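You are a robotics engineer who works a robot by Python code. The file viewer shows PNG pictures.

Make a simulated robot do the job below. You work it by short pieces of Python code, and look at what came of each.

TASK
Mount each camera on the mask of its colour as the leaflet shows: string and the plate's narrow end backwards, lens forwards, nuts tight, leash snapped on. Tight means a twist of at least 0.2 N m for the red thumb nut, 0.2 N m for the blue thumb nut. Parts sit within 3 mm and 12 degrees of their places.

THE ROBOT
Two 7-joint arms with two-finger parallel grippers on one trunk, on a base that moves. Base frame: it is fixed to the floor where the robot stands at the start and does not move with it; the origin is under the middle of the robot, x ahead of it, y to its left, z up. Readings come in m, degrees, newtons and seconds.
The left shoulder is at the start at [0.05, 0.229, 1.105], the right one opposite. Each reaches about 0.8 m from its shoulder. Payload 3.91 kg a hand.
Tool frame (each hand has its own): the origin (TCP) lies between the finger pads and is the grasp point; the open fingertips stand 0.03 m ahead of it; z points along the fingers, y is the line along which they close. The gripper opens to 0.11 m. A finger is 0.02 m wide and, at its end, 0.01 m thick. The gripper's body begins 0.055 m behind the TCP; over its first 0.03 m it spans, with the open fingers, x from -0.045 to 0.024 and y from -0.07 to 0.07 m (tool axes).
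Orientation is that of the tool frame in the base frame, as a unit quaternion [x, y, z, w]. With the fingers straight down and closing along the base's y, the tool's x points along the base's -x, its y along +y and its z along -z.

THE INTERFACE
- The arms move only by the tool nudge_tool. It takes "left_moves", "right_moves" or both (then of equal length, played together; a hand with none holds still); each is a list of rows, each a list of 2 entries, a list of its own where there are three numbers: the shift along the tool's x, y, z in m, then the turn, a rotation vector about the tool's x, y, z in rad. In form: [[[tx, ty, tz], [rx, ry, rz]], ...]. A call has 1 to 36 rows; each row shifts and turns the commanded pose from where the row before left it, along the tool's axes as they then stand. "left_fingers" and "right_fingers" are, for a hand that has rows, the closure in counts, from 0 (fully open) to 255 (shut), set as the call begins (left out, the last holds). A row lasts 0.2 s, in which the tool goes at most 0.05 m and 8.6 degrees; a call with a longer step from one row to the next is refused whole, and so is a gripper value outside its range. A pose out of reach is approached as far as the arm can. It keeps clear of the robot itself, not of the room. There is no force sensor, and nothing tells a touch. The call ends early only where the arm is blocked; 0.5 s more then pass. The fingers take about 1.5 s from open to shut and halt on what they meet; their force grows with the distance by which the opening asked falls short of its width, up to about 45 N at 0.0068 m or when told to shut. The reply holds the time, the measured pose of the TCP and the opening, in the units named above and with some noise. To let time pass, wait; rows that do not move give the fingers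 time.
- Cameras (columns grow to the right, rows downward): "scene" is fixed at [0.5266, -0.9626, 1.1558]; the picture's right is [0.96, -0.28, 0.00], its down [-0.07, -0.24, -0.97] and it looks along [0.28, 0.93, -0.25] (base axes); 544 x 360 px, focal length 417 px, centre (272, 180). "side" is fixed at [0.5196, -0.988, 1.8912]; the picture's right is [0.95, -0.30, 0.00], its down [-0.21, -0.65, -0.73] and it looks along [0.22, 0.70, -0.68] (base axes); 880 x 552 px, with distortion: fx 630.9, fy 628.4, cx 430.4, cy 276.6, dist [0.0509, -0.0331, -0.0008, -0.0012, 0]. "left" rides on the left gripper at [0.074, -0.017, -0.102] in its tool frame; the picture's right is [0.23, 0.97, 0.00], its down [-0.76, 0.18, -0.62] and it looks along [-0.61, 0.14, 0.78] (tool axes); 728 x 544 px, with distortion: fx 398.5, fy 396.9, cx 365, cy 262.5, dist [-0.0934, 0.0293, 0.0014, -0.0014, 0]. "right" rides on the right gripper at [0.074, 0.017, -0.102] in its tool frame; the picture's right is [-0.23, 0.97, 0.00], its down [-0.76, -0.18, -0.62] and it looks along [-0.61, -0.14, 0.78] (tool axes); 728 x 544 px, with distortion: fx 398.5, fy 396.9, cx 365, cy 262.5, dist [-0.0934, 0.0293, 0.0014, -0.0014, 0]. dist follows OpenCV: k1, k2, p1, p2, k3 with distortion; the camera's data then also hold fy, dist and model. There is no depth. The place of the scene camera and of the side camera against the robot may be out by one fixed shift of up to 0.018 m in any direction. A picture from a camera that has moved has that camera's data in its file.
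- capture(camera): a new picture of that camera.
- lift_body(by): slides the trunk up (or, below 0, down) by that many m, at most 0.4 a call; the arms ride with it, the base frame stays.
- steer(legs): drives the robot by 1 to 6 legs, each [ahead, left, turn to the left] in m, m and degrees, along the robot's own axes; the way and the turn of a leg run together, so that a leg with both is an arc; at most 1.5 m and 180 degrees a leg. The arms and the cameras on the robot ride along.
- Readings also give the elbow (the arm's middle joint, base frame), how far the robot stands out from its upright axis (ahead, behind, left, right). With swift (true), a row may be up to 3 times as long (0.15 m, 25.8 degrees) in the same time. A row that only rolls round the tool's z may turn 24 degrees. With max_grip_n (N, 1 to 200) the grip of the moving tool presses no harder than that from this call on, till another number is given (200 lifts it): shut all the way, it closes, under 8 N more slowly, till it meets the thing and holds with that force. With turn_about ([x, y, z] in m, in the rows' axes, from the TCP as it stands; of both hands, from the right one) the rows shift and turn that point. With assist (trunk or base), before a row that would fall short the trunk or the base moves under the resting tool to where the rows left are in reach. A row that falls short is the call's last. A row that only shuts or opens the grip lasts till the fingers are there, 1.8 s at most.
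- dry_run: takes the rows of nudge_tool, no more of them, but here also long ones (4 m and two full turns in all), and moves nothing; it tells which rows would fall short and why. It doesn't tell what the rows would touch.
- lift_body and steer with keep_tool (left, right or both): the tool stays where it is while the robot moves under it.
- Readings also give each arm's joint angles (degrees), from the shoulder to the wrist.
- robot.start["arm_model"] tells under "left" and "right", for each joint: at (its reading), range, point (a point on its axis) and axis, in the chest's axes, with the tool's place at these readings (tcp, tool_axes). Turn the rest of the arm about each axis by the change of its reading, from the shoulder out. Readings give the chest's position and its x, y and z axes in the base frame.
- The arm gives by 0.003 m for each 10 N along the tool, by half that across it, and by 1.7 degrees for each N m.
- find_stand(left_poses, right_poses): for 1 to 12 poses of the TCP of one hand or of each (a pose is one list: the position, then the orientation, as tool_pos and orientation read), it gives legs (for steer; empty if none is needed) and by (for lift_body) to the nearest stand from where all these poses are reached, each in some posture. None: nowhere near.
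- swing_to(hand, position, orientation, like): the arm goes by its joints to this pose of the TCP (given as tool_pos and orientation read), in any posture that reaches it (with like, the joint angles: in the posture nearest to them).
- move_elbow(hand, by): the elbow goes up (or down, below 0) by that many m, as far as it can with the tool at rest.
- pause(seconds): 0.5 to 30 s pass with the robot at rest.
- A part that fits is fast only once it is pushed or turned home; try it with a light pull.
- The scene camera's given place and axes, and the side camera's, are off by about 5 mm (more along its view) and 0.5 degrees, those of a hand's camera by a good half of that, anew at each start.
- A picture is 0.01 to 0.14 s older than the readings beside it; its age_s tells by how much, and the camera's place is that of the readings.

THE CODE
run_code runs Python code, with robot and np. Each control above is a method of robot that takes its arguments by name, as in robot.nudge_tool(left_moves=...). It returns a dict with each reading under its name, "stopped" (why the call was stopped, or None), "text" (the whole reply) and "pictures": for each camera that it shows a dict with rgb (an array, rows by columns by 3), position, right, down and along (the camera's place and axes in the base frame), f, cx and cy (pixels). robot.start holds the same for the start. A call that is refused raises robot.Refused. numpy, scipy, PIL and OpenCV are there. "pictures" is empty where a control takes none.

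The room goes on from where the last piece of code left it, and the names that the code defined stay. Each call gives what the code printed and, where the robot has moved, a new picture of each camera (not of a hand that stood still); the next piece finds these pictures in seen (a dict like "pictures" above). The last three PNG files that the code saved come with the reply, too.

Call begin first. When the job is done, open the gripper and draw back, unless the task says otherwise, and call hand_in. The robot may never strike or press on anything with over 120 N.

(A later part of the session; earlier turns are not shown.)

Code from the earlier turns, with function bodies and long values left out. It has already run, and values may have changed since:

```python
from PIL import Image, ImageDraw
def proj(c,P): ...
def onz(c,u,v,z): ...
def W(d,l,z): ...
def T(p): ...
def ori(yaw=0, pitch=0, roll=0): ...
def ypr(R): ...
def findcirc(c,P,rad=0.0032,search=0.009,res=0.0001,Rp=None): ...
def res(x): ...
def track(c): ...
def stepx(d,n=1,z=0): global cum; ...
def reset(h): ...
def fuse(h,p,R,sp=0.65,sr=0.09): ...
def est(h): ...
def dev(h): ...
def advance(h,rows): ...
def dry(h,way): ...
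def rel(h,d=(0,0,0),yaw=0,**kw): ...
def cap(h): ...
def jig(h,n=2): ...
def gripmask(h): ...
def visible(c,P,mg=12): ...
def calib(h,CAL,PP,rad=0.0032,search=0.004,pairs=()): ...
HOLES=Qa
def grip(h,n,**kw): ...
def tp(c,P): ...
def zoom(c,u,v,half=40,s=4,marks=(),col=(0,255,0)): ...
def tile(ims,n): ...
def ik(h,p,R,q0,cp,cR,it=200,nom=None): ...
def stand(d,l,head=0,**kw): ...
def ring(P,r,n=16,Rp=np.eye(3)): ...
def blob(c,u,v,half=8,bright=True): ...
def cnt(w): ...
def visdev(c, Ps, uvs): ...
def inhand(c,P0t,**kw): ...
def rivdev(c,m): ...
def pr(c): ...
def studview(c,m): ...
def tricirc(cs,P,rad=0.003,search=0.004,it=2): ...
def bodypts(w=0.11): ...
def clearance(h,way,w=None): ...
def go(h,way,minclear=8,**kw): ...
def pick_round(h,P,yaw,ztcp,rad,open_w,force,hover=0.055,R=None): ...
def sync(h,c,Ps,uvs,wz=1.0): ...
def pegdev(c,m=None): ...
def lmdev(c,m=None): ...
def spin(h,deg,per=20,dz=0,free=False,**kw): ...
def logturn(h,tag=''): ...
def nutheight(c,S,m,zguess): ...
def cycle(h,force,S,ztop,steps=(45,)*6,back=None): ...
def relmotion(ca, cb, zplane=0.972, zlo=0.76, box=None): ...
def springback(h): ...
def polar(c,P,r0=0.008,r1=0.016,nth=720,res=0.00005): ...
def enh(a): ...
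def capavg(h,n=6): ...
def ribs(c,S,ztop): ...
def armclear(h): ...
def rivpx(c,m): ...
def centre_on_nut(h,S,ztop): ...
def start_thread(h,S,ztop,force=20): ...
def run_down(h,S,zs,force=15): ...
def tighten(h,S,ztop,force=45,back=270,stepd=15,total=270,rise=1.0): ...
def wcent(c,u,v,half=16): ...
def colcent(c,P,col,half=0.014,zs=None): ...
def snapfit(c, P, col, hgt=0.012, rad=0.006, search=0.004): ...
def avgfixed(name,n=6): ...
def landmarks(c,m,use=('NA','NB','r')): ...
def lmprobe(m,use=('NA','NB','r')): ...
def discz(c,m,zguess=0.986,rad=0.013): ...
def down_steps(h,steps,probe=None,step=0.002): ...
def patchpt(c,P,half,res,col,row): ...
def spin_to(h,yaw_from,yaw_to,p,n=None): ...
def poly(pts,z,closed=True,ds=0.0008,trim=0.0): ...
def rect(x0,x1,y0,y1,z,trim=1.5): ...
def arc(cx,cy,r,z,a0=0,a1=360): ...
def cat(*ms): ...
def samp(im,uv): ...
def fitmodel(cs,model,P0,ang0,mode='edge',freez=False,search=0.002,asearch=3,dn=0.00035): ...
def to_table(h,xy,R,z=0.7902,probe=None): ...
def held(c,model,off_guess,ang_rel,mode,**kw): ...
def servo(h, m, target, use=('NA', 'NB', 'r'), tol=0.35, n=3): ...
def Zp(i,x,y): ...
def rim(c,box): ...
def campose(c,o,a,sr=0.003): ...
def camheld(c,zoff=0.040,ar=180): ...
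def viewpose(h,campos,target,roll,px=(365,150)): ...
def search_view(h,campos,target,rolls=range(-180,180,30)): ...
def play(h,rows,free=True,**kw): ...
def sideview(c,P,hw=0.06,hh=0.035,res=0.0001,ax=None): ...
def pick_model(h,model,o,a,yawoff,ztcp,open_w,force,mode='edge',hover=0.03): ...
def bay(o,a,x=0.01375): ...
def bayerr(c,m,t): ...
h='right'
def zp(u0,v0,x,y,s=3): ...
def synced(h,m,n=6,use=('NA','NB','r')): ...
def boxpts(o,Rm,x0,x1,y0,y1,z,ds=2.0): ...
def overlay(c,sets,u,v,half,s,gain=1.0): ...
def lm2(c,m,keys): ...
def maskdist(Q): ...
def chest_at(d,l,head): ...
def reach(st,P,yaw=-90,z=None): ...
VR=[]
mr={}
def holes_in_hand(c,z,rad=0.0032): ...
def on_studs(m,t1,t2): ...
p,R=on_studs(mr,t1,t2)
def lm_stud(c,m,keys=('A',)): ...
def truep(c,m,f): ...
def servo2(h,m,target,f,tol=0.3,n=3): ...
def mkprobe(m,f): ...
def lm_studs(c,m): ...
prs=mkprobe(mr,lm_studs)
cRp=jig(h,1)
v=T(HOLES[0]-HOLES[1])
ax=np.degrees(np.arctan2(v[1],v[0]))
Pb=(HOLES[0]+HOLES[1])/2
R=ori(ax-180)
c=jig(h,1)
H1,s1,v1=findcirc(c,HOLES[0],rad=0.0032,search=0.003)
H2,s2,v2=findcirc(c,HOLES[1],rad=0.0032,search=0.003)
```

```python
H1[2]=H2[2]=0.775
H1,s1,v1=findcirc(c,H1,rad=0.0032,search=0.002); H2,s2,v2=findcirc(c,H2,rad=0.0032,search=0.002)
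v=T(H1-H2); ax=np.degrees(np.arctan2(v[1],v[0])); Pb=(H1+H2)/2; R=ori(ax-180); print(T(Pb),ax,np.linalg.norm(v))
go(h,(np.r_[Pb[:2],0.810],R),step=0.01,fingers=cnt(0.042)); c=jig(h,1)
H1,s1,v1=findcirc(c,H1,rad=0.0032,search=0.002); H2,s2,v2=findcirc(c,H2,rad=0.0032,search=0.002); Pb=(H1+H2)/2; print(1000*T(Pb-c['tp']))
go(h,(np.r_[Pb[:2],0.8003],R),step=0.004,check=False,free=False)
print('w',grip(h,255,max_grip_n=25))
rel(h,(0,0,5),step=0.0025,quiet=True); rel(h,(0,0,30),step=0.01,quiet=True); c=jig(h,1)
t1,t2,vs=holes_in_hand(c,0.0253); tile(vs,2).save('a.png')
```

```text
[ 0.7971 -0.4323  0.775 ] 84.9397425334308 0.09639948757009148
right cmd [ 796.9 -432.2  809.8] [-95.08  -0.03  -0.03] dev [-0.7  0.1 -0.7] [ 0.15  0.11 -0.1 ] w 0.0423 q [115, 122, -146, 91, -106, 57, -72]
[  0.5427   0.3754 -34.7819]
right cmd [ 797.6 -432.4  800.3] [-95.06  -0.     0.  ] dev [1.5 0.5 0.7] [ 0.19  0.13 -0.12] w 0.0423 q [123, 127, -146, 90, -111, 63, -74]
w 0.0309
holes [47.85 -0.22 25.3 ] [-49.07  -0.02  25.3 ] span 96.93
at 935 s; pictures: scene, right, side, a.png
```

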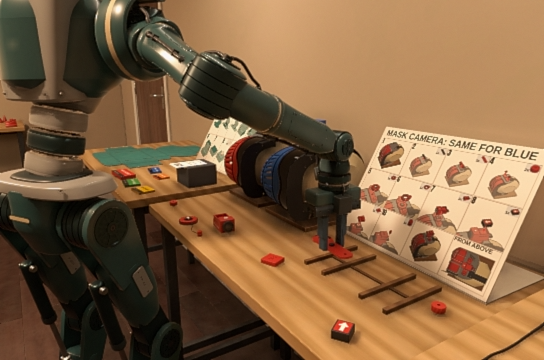

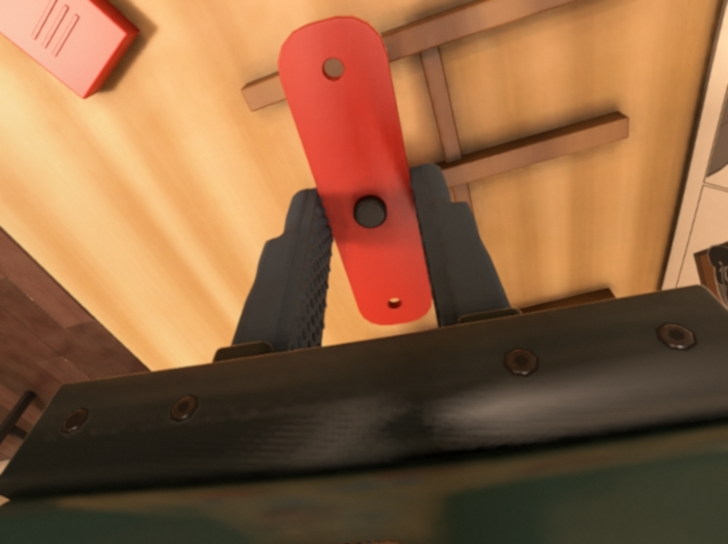

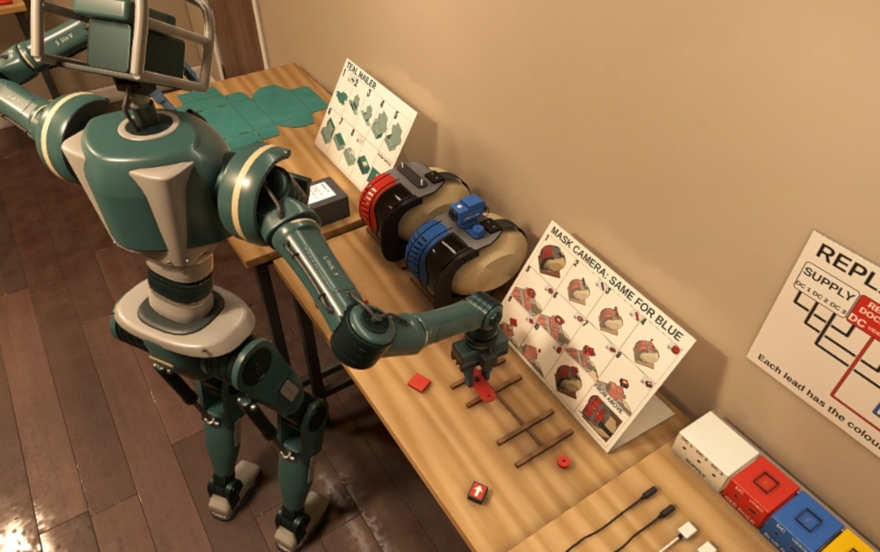

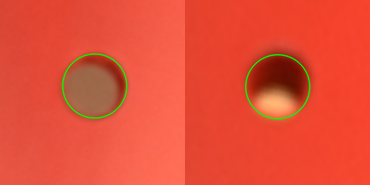

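```python
go(h,[(W(0.77,-0.41,0.95),R),(W(0.76,-0.33,1.10),ori(-90)),(W(0.78,-0.08,1.13),ori(-90)),(W(0.90,0.06,1.12),ori(-90))],step=0.03); print(armclear(h))
c=cap(h); t1,t2,vs=holes_in_hand(c,0.0253)
p,R=on_studs(mr,t1,t2); print(T(p),ypr(R),np.round(1000*T(p+R@t1-mr['A']),1),np.round(1000*T(p+R@t2-mr['B']),1))
go(h,[(np.r_[p[:2],1.08],R)],step=0.025); go(h,(np.r_[p[:2],1.027],R),step=0.01); c=jig(h,1); studview(c,mr)
```

```text
right cmd [ 901.2   61.4 1116.6] [-90.2    0.35   0.27] dev [ 0.1  0.1 -0.2] [-0.01 -0.01 -0.01] w 0.0309 q [93, 45, -83, 92, -88, 99, -11]
(array([ 0.824, -0.223,  1.261]), 174)
holes [47.85 -0.17 25.3 ] [-49.15  -0.05  25.3 ] span 97.0
[0.966  0.111  1.0138] [-89.5938  -0.       0.    ] [-0.  0.  0.] [ 0. -0. -0.]
right cmd [ 965.1  111.6 1080.7] [-89.46  -0.     0.  ] dev [-1.   0.7  0.8] [-0.    0.    0.15] w 0.0309 q [90, 32, -85, 67, -92, 95, -24]
right cmd [ 965.4  111.  1027.7] [-89.55  -0.03  -0.03] dev [-0.9 -0.1  1.3] [0.06 0.04 0.08] w 0.0309 q [85, 33, -86, 67, -94, 89, -24]
rivets seen-mapped [[0.21, -0.93], [0.48, -0.81]]
at 945 s; pictures: scene, right, side, a.png
```

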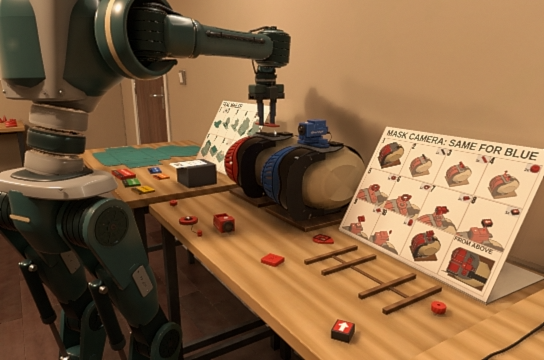

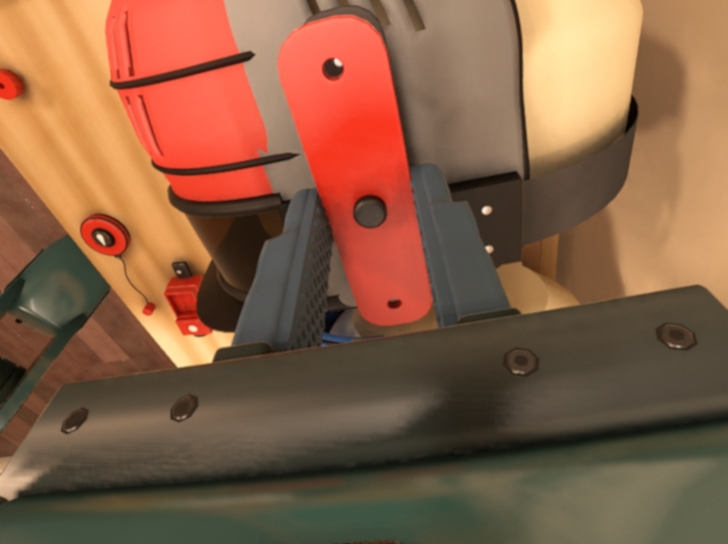

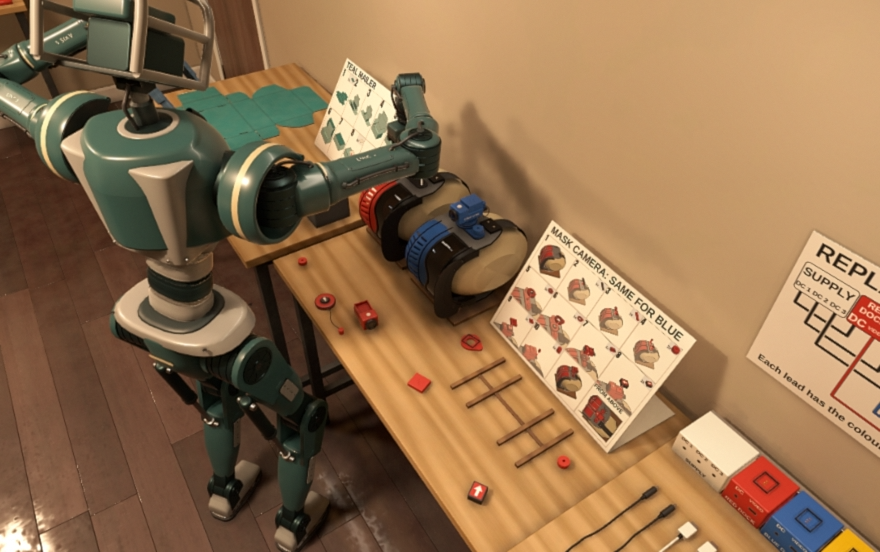

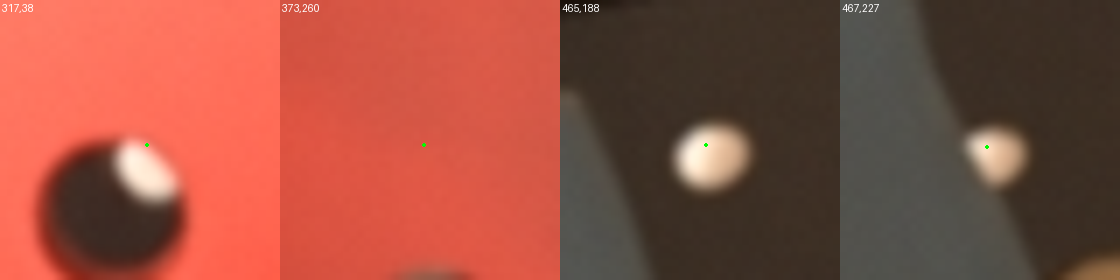

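```python
rel(h,(0.8,-0.8,-5.5),quiet=True,step=0.003)
def lm_A(c,m):
    Ps,uv=lm_stud(c,m,('A',)); keep=[i for i,P in enumerate(Ps) if not np.allclose(P,m['r2'])]; return [Ps[i] for i in keep],[uv[i] for i in keep]
c=servo2(h,mr,np.r_[p[:2],1.0213],lm_A,n=3,tol=0.4)
c=down_steps(h,[1.5,1.5,2,2,2],mkprobe(mr,lm_A)); studview(c,mr)
```

```text
servo err [-0.22 -0.11 -1.95] 2 0.2
servo err [-0.29  0.14  0.59] 2 0.0
z 1019.7 dev [ 1.  -0.   0.8] rot [ 0.05  0.01 -0.04] w 0.0309 ([1.0, -0.1, 1019.8], 2, 0.0)
z 1018.2 dev [ 1.  -0.6 -0.2] rot [ 0.12 -0.08 -0.04] w 0.0309 ([1.0, -0.1, 1018.5], 2, 0.0)
z 1016.2 dev [ 0.3  0.3 -0.4] rot [ 0.12 -0.08 -0.04] w 0.0309 ([0.0, 0.2, 1016.0], 2, 0.0)
z 1014.2 dev [-0.6  1.1  0.3] rot [-0.13 -0.13  0.12] w 0.0309 ([0.1, 0.2, 1013.9], 2, 0.2)
z 1012.2 dev [ 0.1 -0.3 -0.3] rot [-0.04 -0.06 -0.04] w 0.0309 ([-0.3, -0.1, 1011.3], 2, 0.1)
rivets seen-mapped [[0.5, -0.89], [1.09, -0.83]]
at 949 s; pictures: scene, right, side, a.png
```

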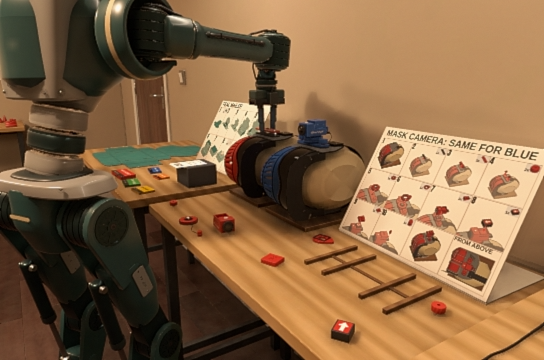

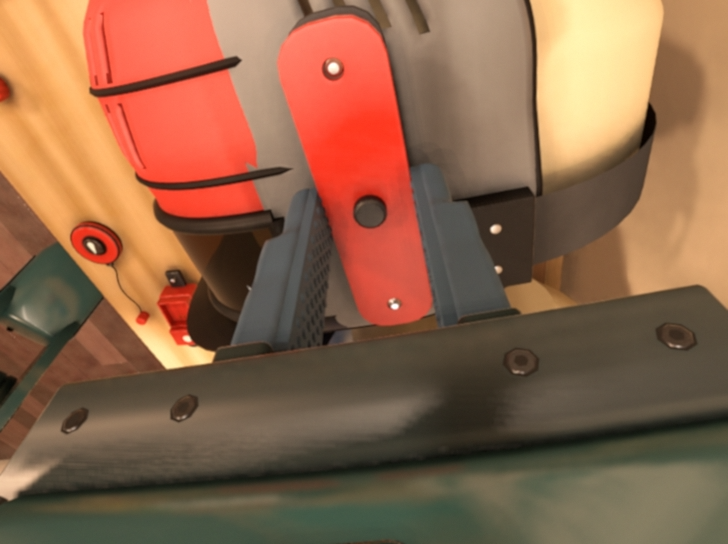

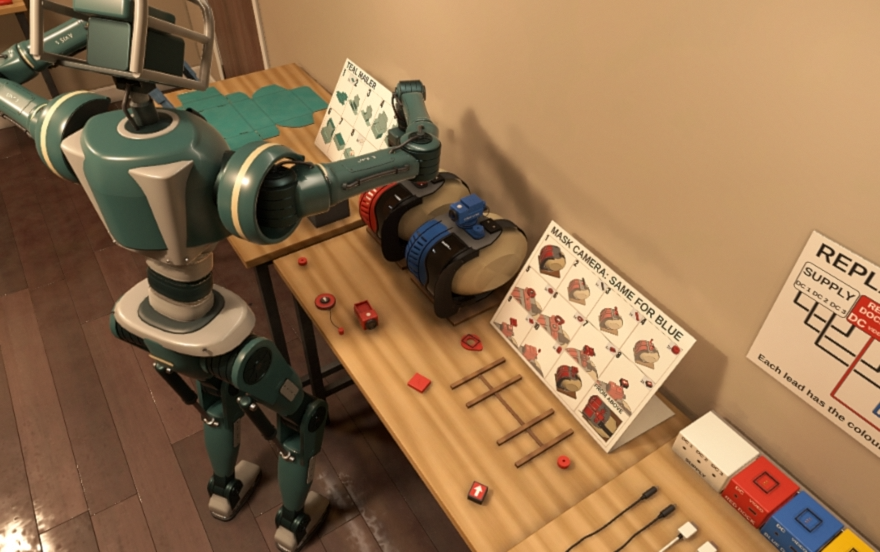

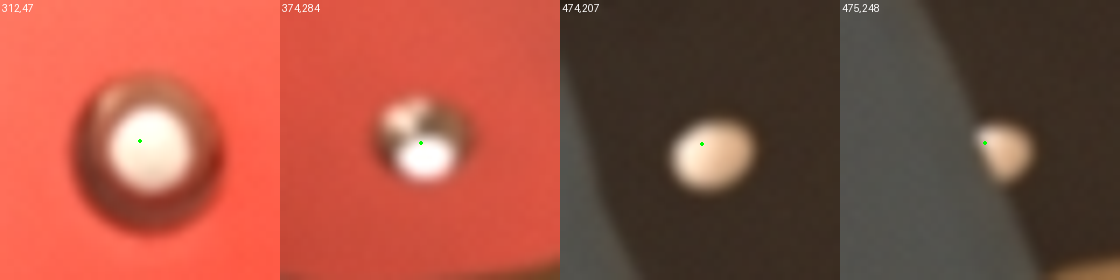

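```python
c=down_steps(h,[3.5,3.5,2,1.2,1,1],prs)
```

```text
z 1008.7 dev [-0.3 -0.7  0.8] rot [-0.04 -0.06  0.12] w 0.0309 ([0.1, -0.1, 1008.9], 3, 0.3)
z 1005.2 dev [ 0.3 -0.1 -0.1] rot [-0.11  0.03  0.12] w 0.0309 ([0.0, -0.6, 1004.5], 3, 0.5)
z 1003.2 dev [ 0.4 -0.2 -0. ] rot [-0.13 -0.13  0.12] w 0.0309 ([0.0, -0.2, 1002.7], 3, 0.3)
z 1002.0 dev [ 0.1 -0.5  0. ] rot [-0.13 -0.13  0.12] w 0.0309 ([0.2, -0.5, 1000.9], 3, 0.2)
z 1001.0 dev [ 0.  -0.5  0.9] rot [-0.04 -0.06  0.21] w 0.0309 ([0.1, -0.5, 1000.8], 3, 0.1)
z 1000.0 dev [-0.  -0.5  1.8] rot [-0.04 -0.06  0.21] w 0.0309 ([-0.1, -0.2, 1001.1], 3, 0.5)
at 953 s; pictures: scene, right, side
```

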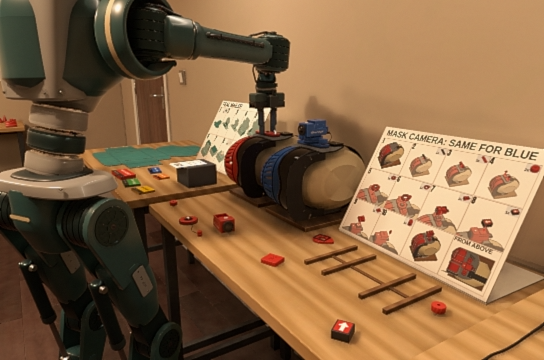

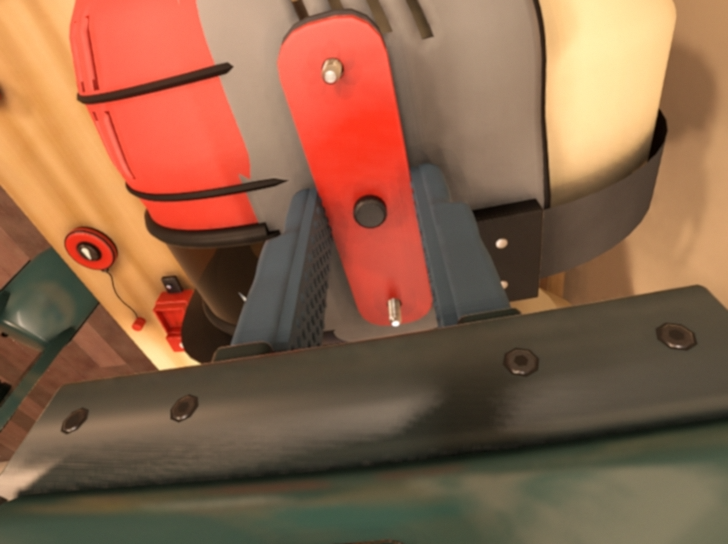

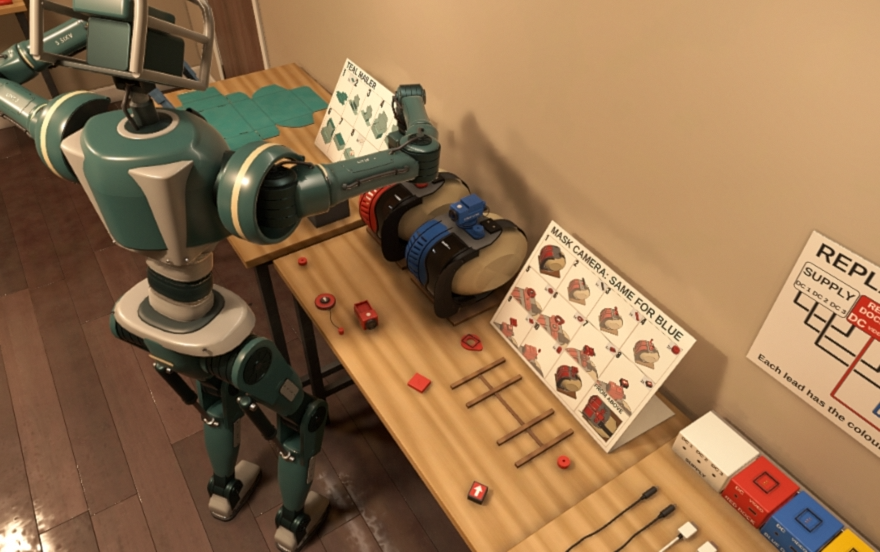

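```python
rel(h,(0,0,1.3),quiet=True,free=False); print(grip(h,cnt(0.039)))
rel(h,(0,0,12),step=0.004,quiet=True,free=False); reset(h); rel(h,(0,0,40),step=0.015,quiet=True); cRb=jig(h,1)
Pn=onz(VR[3],709,72,0.7755); print(T(Pn),T(onz(VR[1],37,87,0.7755)))
go(h,[(W(0.92,0.11,1.10),ori(-80)),(W(0.72,0.15,1.06),ori(-40)),(np.r_[Pn[:2],0.90],ori(-20))],step=0.035,fingers=cnt(0.042))
tn=pick_round(h,Pn,-20,0.793,0.0027,0.042,25); zoom(cRb,364,150,150,3).save('b.png')
```

```text
0.0387
[0.6552 0.1707 0.7755] [0.6561 0.172  0.7755]
right cmd [655.2 169.5 900.2] [-19.83   0.22  -0.1 ] dev [ 0.  -0.1  0. ] [-0.01 -0.01  0.01] w 0.042 q [72, 18, -100, 106, -111, 80, -37]
right cmd [654.  170.4 827.8] [-19.9   -0.18  -0.07] dev [-1.1 -0.3 -0.2] [-0.    0.17  0.09] w 0.042 q [65, 16, -105, 97, -117, 73, -40]
seen [0.6527 0.1729 0.7755] map [0.6552 0.1707 0.7755]
right cmd [653.  173.  793.9] [-19.99   0.02   0.  ] dev [ 1.   0.4 -0.4] [-0.03 -0.09  0.06] w 0.042 q [62, 14, -107, 92, -120, 70, -41]
seen-tcp [ -0.3   0.6 -18.5]
w 0.0226
right cmd [653.  173.7 828.9] [-19.97   0.04   0.  ] dev [-0.5  0.8 -0.7] [-0.02 -0.07  0.04] w 0.0226 q [65, 15, -105, 97, -117, 73, -39]
in hand [ 0.375 -0.05  17.5  ]
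at 967 s; pictures: scene, right, side, a.png, b.png
```

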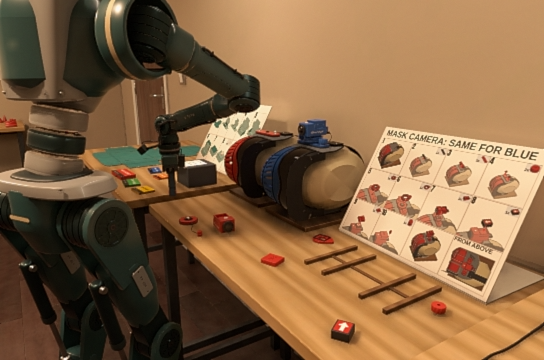

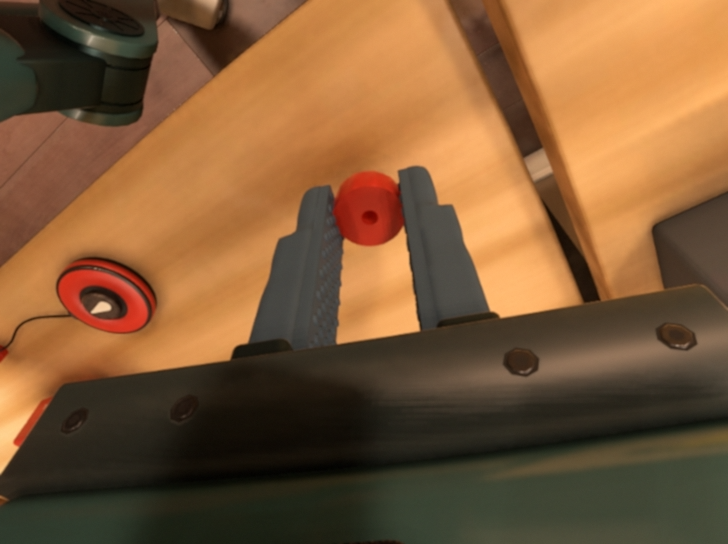

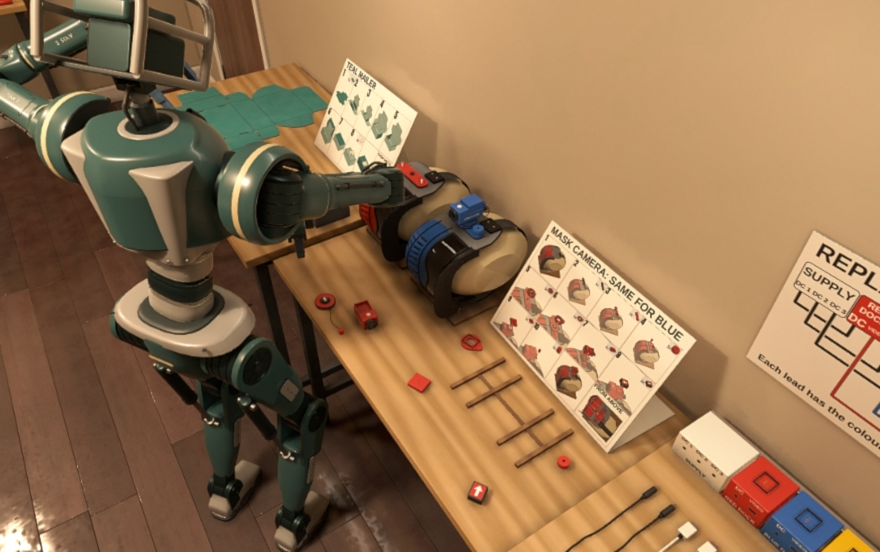

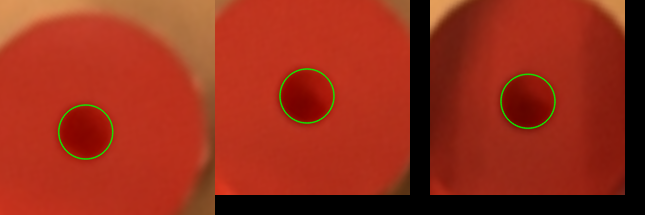

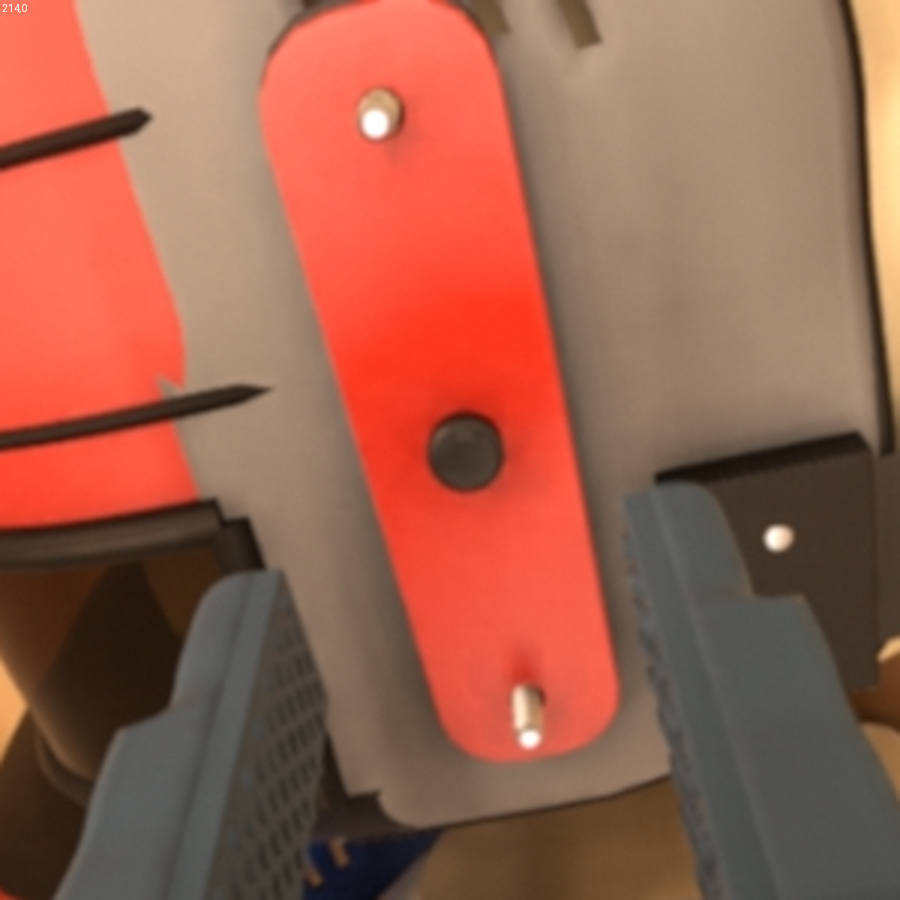

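```python
def lm_all(c,m):
    Ps,uv=rivpx(c,m)
    for k in('A','B'):
        if 'N'+k in m: P,rad,th=m['N'+k],0.0027,0.14
        else: P,rad,th=m[k],0.0019,0.14
        u=proj(c,P)[0]
        if 15<u[0]<713 and 12<u[1]<300 and not(225<u[0]<500 and u[1]>165):
            Pw,s_,v=findcirc(c,P,rad=rad,search=0.002)
            if s_>th: Ps.append(P); uv.append(proj(c,Pw)[0])
    return Ps,uv
def lmshow(c,m,f):
    Ps,uv=f(c,m); return tile([zoom(c,*u,15,6,[u]) for u in uv],6)
S=mr['A']; R=ori(10); p=S-R@tn
go(h,[(W(0.68,0.17,1.0),ori(-10)),(W(0.75,0.16,1.08),R),(np.r_[p[:2],1.08],R),(np.r_[p[:2],1.06],R)],step=0.03); c=jig(h,1); print(armclear(h))
Ps,uv=lm_all(c,mr); print(len(Ps)); sync(h,c,Ps,uv); lmshow(c,mr,lm_all).save('a.png')
```

```text
right cmd [ 967.1  157.5 1060.4] [9.73 0.23 0.06] dev [ 0.1 -0.1  0. ] [ 0.01 -0.02 -0.02] w 0.0226 q [90, 23, -88, 56, -92, 91, -125]
(array([ 0.82 , -0.105,  1.243]), 153)
4
sync [-0.53  1.   -0.43] res px [ 0.2  0.1  0.2  0.2 -0.4 -0.1  0.1 -0.3]
at 972 s; pictures: scene, right, side, a.png
```

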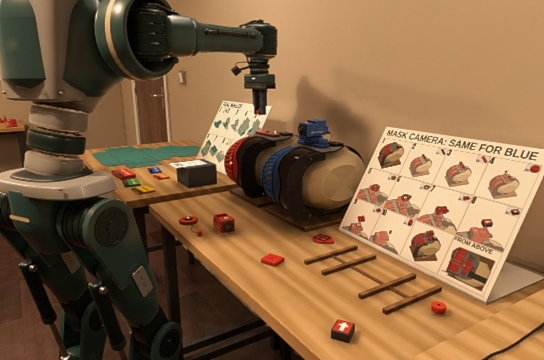

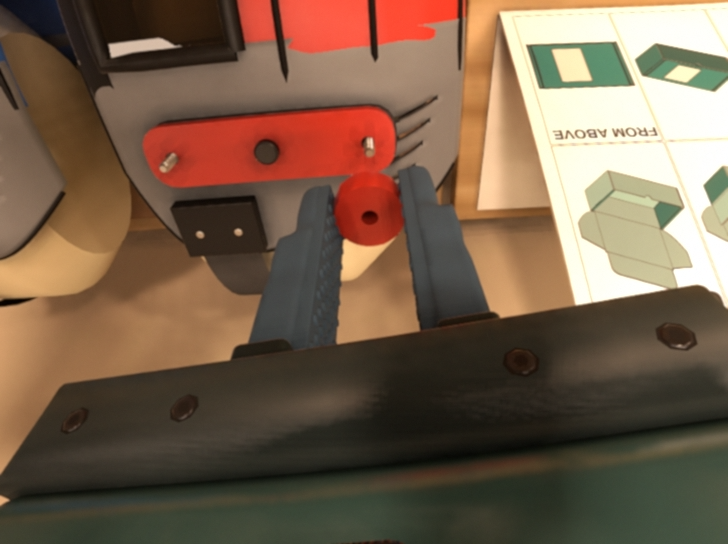

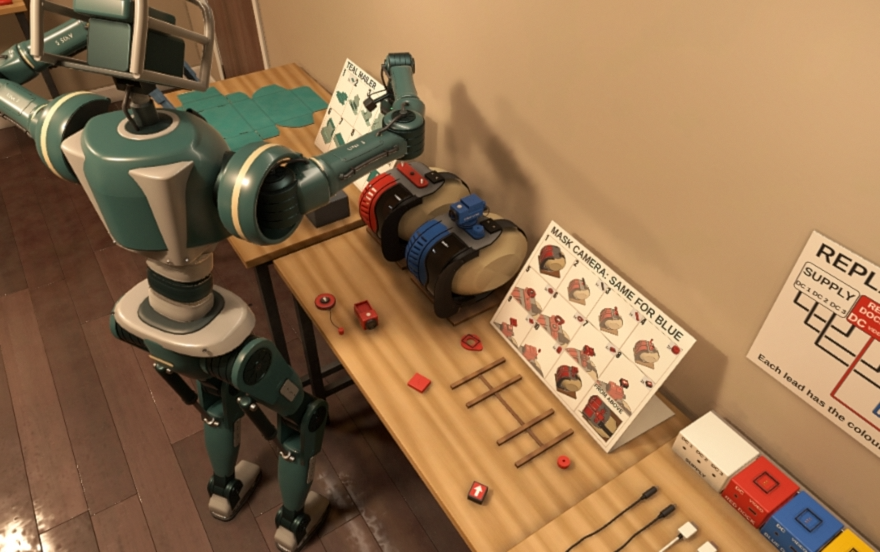

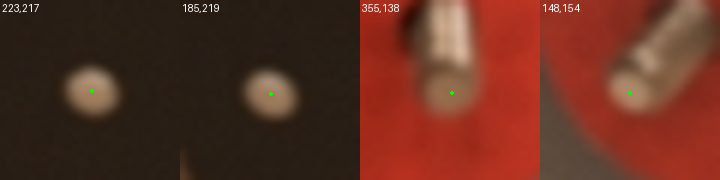

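```python
tn,v=inhand(c,tn,rad=0.0027,search=0.002); print(1000*tn); p=S-R@tn; print('want',1000*T(p-(mr['A']+mr['B'])/2))
go(h,(np.r_[p[:2],1.026],R),step=0.008,check=False); c=jig(h,1)
c=servo2(h,mr,np.r_[p[:2],1.0235],lm_all,n=3,tol=0.4)
pra=mkprobe(mr,lm_all)
c=down_steps(h,[1.5,1.5,2,2,2,1.5,1.5],pra)
```

```text
[ 0.35 -0.05 17.5 ]
want [-0.0703 48.6083 17.5   ]
right cmd [ 965.7  158.9 1025.9] [10.06  0.03  0.04] dev [-0.6 -0.7 -0.7] [ 0.18 -0.1   0.23] w 0.0226 q [86, 23, -88, 56, -93, 88, -126]
servo err [ 0.33  0.02 -1.53] 3 0.1
servo err [ 0.37 -0.16 -0.66] 3 0.2
servo err [-0.41  0.36 -0.68] 3 0.2
z 1022.7 dev [ 1.3 -0.5  0.2] rot [ 0.03 -0.07  0.15] w 0.0226 ([0.2, 49.6, 1022.5], 3, 0.2)
z 1021.2 dev [ 0.6 -0.4 -0.3] rot [ 0.03 -0.07  0.04] w 0.0226 ([0.2, 49.4, 1021.3], 3, 0.1)
z 1019.2 dev [ 0.8 -0.2  0.1] rot [ 0.03 -0.07  0.04] w 0.0226 ([-0.1, 49.5, 1019.2], 3, 0.2)
z 1017.2 dev [-0.1 -0.5 -1. ] rot [ 0.03 -0.07  0.04] w 0.0226 ([0.1, 49.4, 1016.7], 3, 0.2)
z 1015.2 dev [ 0.8 -0.4 -0.8] rot [ 0.03 -0.07  0.04] w 0.0226 ([0.2, 49.2, 1014.7], 3, 0.1)
z 1013.7 dev [-0.4  0.2 -0.6] rot [ 0.03 -0.07  0.04] w 0.0227 ([-0.0, 49.5, 1013.5], 3, 0.2)
z 1012.2 dev [ 1.  -1.2  0.1] rot [ 0.03 -0.07  0.04] w 0.0227 ([0.2, 48.8, 1011.7], 3, 0.2)
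at 980 s; pictures: scene, right, side
```

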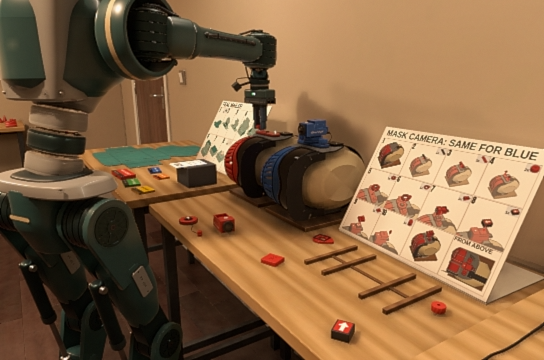

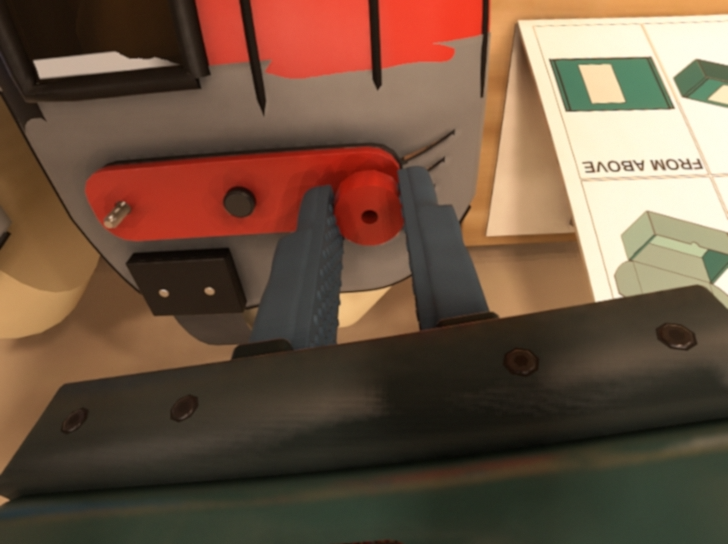

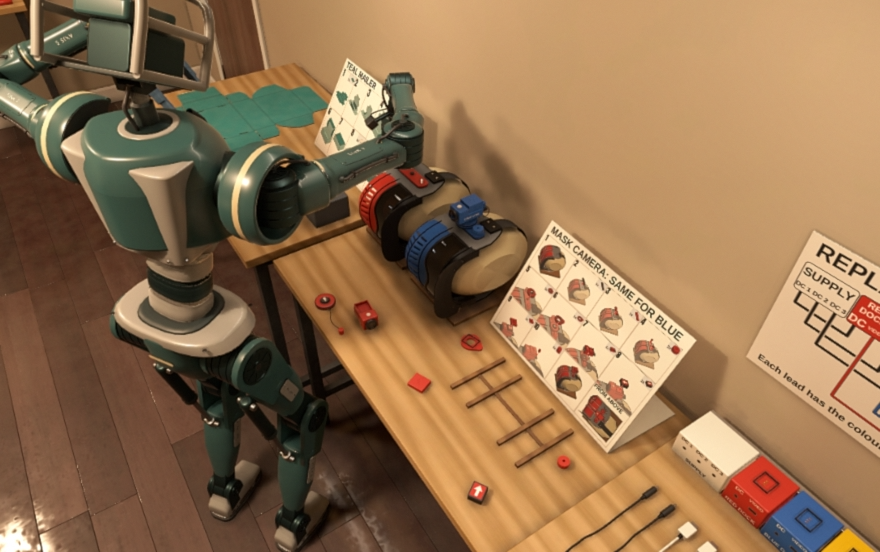

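```python
c=down_steps(h,[1,0.8],pra)
rel(h,(0,0,1.6),free=False,quiet=True); print(grip(h,cnt(0.034)))
c=start_thread(h,S,0.9945)
```

```text
z 1011.2 dev [ 1.  -1.2  1.1] rot [ 0.03 -0.07  0.04] w 0.0227 ([0.1, 48.9, 1011.8], 3, 0.2)
z 1010.4 dev [ 1.  -1.1  1.9] rot [-0.09 -0.07  0.04] w 0.0227 ([-0.1, 49.0, 1012.0], 3, 0.2)
0.0347
nut-tcp [ -0.1  -1.8 -17.5]
0.0226
push yaw 10 q7 -126 z 1012.3 dev [0.2 0.5 2.5] lag 0.15 0.09 tilt [0.22 0.14] w 0.0226
 yaw -80 q7 -36 z 1011.7 dev [-0.2  0.9  1.9] lag 0.28 0.18 tilt [0.33 0.03] w 0.0226
 yaw -170 q7 54 z 1010.7 dev [-0.9  0.4  0.9] lag 0.26 0.24 tilt [ 0.2 -0.1] w 0.0226
 yaw 100 q7 144 z 1011.4 dev [-0.6  0.9  1.6] lag 0.18 0.05 tilt [ 0.07 -0.16] w 0.0226
pull yaw 100 q7 144 z 1011.4 dev [-0.6  0.9 -3. ] lag 0.02 0.02 tilt [ 0.07 -0.2 ] w 0.0226
moved under pull [ 0.15  0.19 -0.22]
at 990 s; pictures: scene, right, side
```

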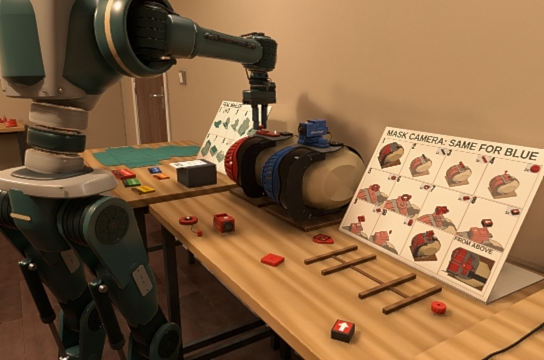

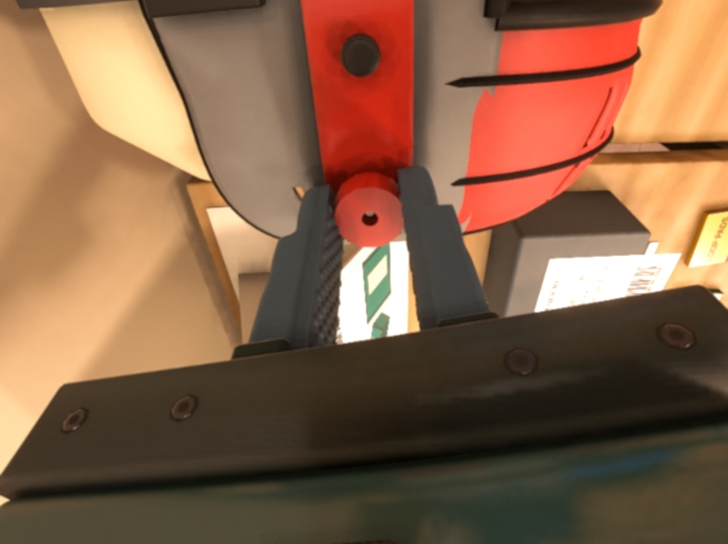

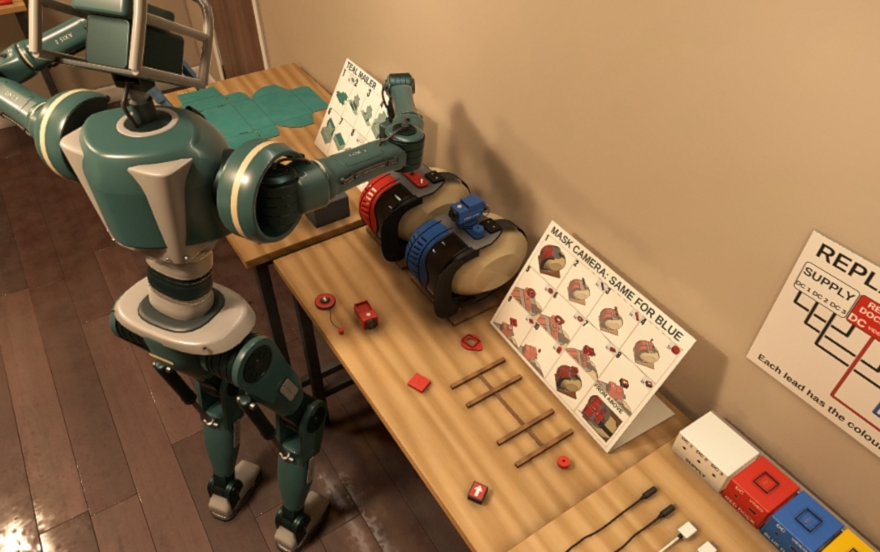

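```python
out=run_down(h,S,[0.9939,0.9933,0.9927,0.9921])
```

```text
nut-tcp [ -0.5   1.  -17.9]
 yaw -125 q7 10 z 1011.4 dev [-0.8 -0.4  0. ] lag -0.18 -0.17 tilt [ 0.04 -0.02] w 0.0226
 yaw 100 q7 144 z 1010.9 dev [-0.5  1.  -0.5] lag -0.07 -0.22 tilt [-0.03 -0.27] w 0.0226
nut-tcp [ -0.3  -0.1 -18.1]
 yaw -125 q7 10 z 1009.9 dev [ 1.2  0.3 -0.9] lag -0.34 -0.42 tilt [ 0.15 -0.03] w 0.0228
 yaw 100 q7 144 z 1009.6 dev [ 0.6 -0.1 -1.2] lag -0.23 -0.29 tilt [-0.08 -0.24] w 0.0228
nut-tcp [  0.3   0.3 -18.1]
 yaw -125 q7 9 z 1009.1 dev [-0.1 -0.1 -1.1] lag -0.34 -0.45 tilt [ 0.13 -0.01] w 0.0227
 yaw 100 q7 144 z 1009.1 dev [-0.1  0.3 -1.1] lag -0.23 -0.28 tilt [-0.43  0.1 ] w 0.0227
nut-tcp [ -0.7   0.5 -18.1]
 yaw -125 q7 10 z 1008.1 dev [ 0.3  0.2 -1.5] lag -0.50 -0.57 tilt [0.22 0.12] w 0.0226
 yaw 100 q7 144 z 1008.7 dev [ 0.5 -0.1 -0.9] lag -0.23 -0.36 tilt [-0.14 -0.18] w 0.0226
at 1027 s; pictures: scene, side
```

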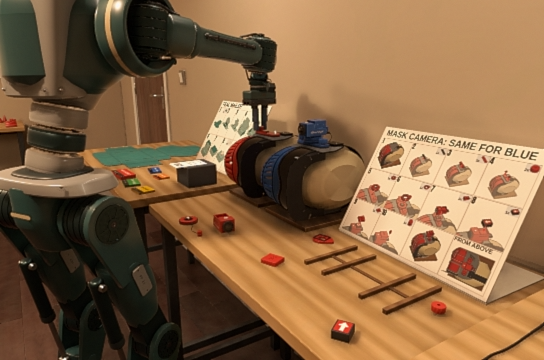

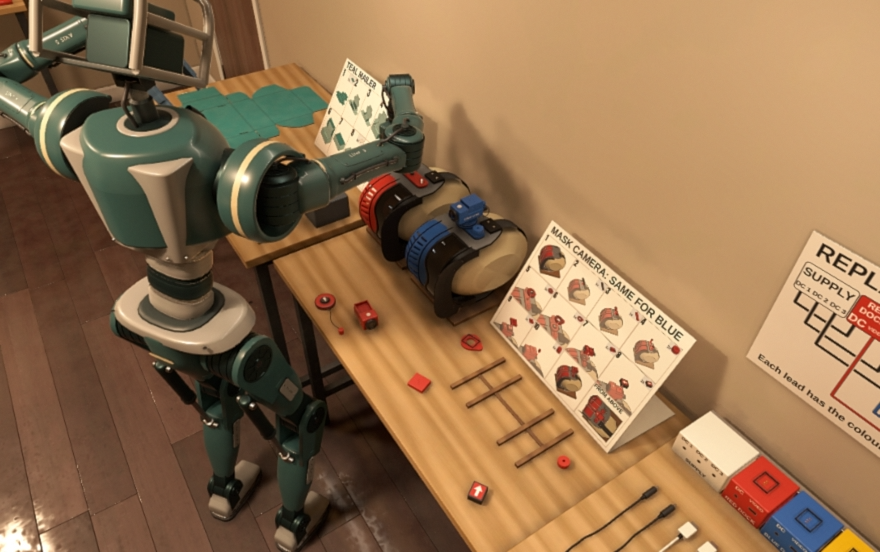

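```python
out,done,lag=tighten(h,S,0.9915); print(done,lag)
```

```text
nut-tcp [  1.1  -0.7 -18.1]
open yaw 10 q7 -126 z 1008.1 dev [ 0.3  0.4 -0.9] lag -0.18 -0.26 tilt [0.06 0.2 ] w 0.0336
turned, wind-up, width: [(15, 0.06, 21.9), (30, 0.01, 21.9), (45, -0.01, 21.9), (60, 0.27, 21.9), (75, 0.14, 21.9), (90, 0.37, 21.9), (105, 0.08, 21.9), (120, 0.47, 21.9), (135, 0.32, 21.9), (150, 0.17, 21.9), (165, 0.57, 21.9), (180, 0.42, 21.9), (195, 0.56, 21.9), (210, 0.41, 21.9), (225, 0.6, 21.9), (240, 0.7, 21.9), (255, 0.91, 22.0), (270, 0.99, 23.3)]
270 0.988884320579111
at 1046 s; pictures: scene, side
```

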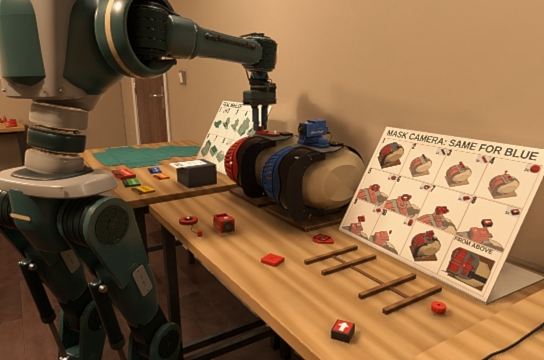

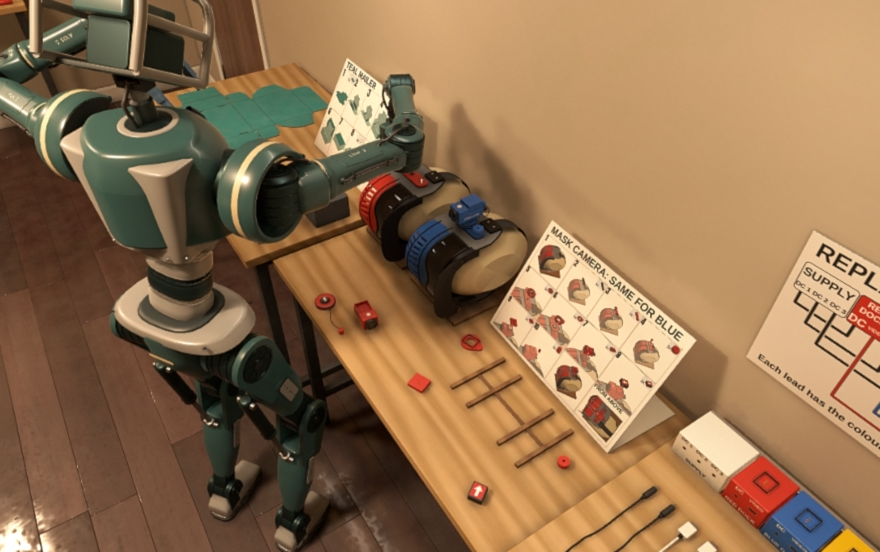

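```python
spin(h,3,3); logturn(h); spin(h,3,3); logturn(h)
spin(h,-1.2,3); print(grip(h,cnt(0.036))); c=logturn(h,'open')
rel(h,(0,0,22),step=0.006,quiet=True,free=False); reset(h); rel(h,(0,-25,35),step=0.015,quiet=True); cNA1=jig(h,1)
spin(h,-170,20); cNA2=jig(h,1)
for c in(cNA2,): 
    Ps,uv=rivpx(c,mr); print(len(Ps))
P,e,vs=tricirc([cNA1,cNA2],np.r_[S[:2],0.9912],rad=0.0027,search=0.003); print(T(P),e,T(S))
tile([zoom(c,*proj(c,P)[0],60,4) for c in(cNA1,cNA2)],2).save('a.png')
```

```text
yaw 97 q7 146 z 1009.2 dev [ 0.1 -0.9  0.2] lag 0.70 0.52 tilt [-0.06  0.04] w 0.0234
 yaw 94 q7 150 z 1009.4 dev [ 0.2 -1.   0.4] lag 0.56 0.45 tilt [0.01 0.05] w 0.0234
0.036
open yaw 95 q7 149 z 1009.3 dev [-0.  -0.8  0.3] lag -0.39 -0.54 tilt [0.04 0.13] w 0.036
1
[0.9654 0.1585 0.99  ] [0.1, 0.1] [0.9654 0.1589 0.9885]
at 1056 s; pictures: scene, right, side, a.png
```

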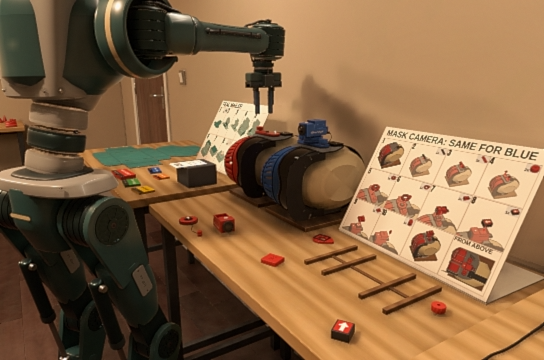

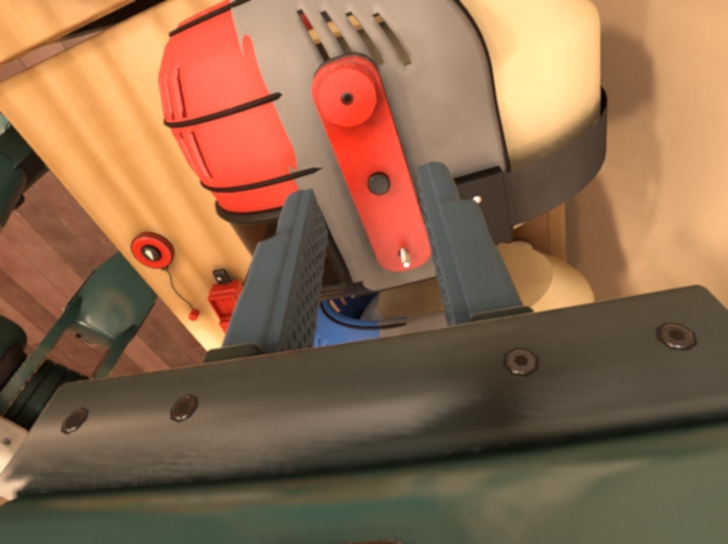

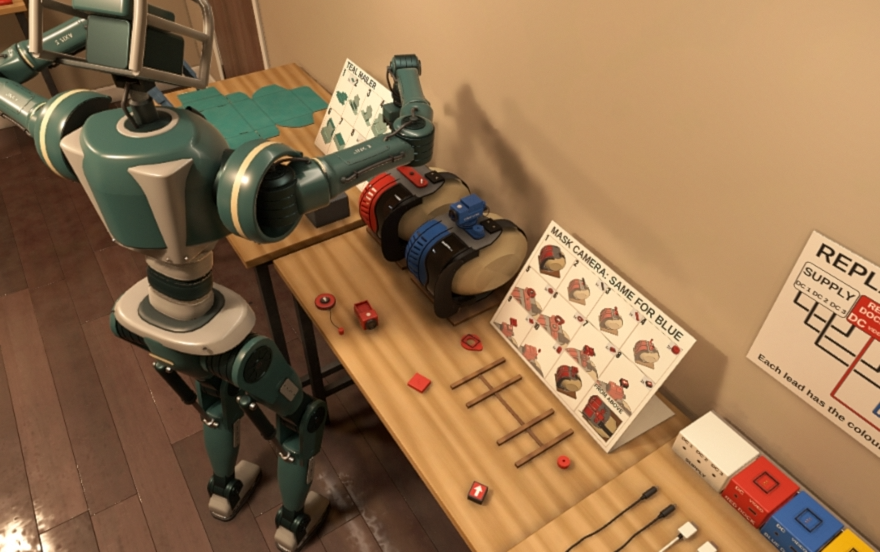

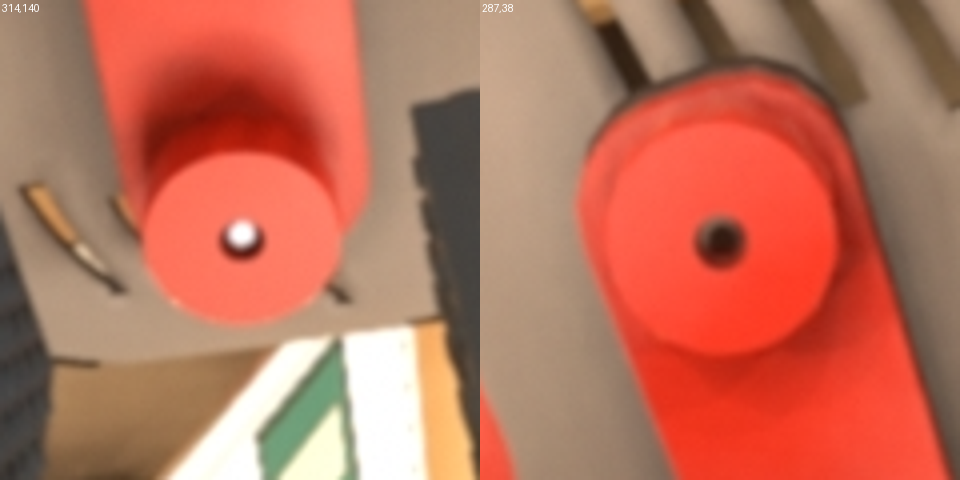

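```python
mr['NA']=np.r_[mr['A'][:2],0.9911]
go(h,[(W(0.92,0.10,1.13),ori(-80)),(W(0.76,-0.06,1.13),ori(-60))],step=0.035)
stand(0.35,-0.11,8)
Pn=W(0.829,-0.673,0.7755)
go(h,[(W(0.76,-0.50,1.03),ori(-60)),(W(0.80,-0.65,0.92),ori(-40))],step=0.035,fingers=cnt(0.042)); c=jig(h,1); print(armclear(h))
Pw,s_,v=findcirc(c,Pn,rad=0.0027,search=0.008); print(T(Pw),s_); Image.fromarray(v).save('a.png')
```

```text
right cmd [ 760.3  -60.6 1129.9] [-60.02  -0.     0.  ] dev [ 0.1 -0.2 -0. ] [-0. -0. -0.] w 0.036 q [92, 72, -76, 134, -78, 101, -25]
chest [ 0.3501 -0.1122  1.2493] head 8.1 hands [0.645  0.1768 1.2203] [ 0.6996 -0.3295  1.13  ]
right cmd [ 800.4 -651.3  920.7] [-39.74  -0.15   0.18] dev [ 0.1 -0.2  0.1] [ 0.03 -0.    0.03] w 0.0418 q [65, 83, -88, 75, -87, 67, -141]
(array([ 0.524, -0.628,  1.226]), 232)
[ 0.8314 -0.6648  0.7755] 0.1549378427356269
at 1066 s; pictures: scene, right, left, side, a.png
```

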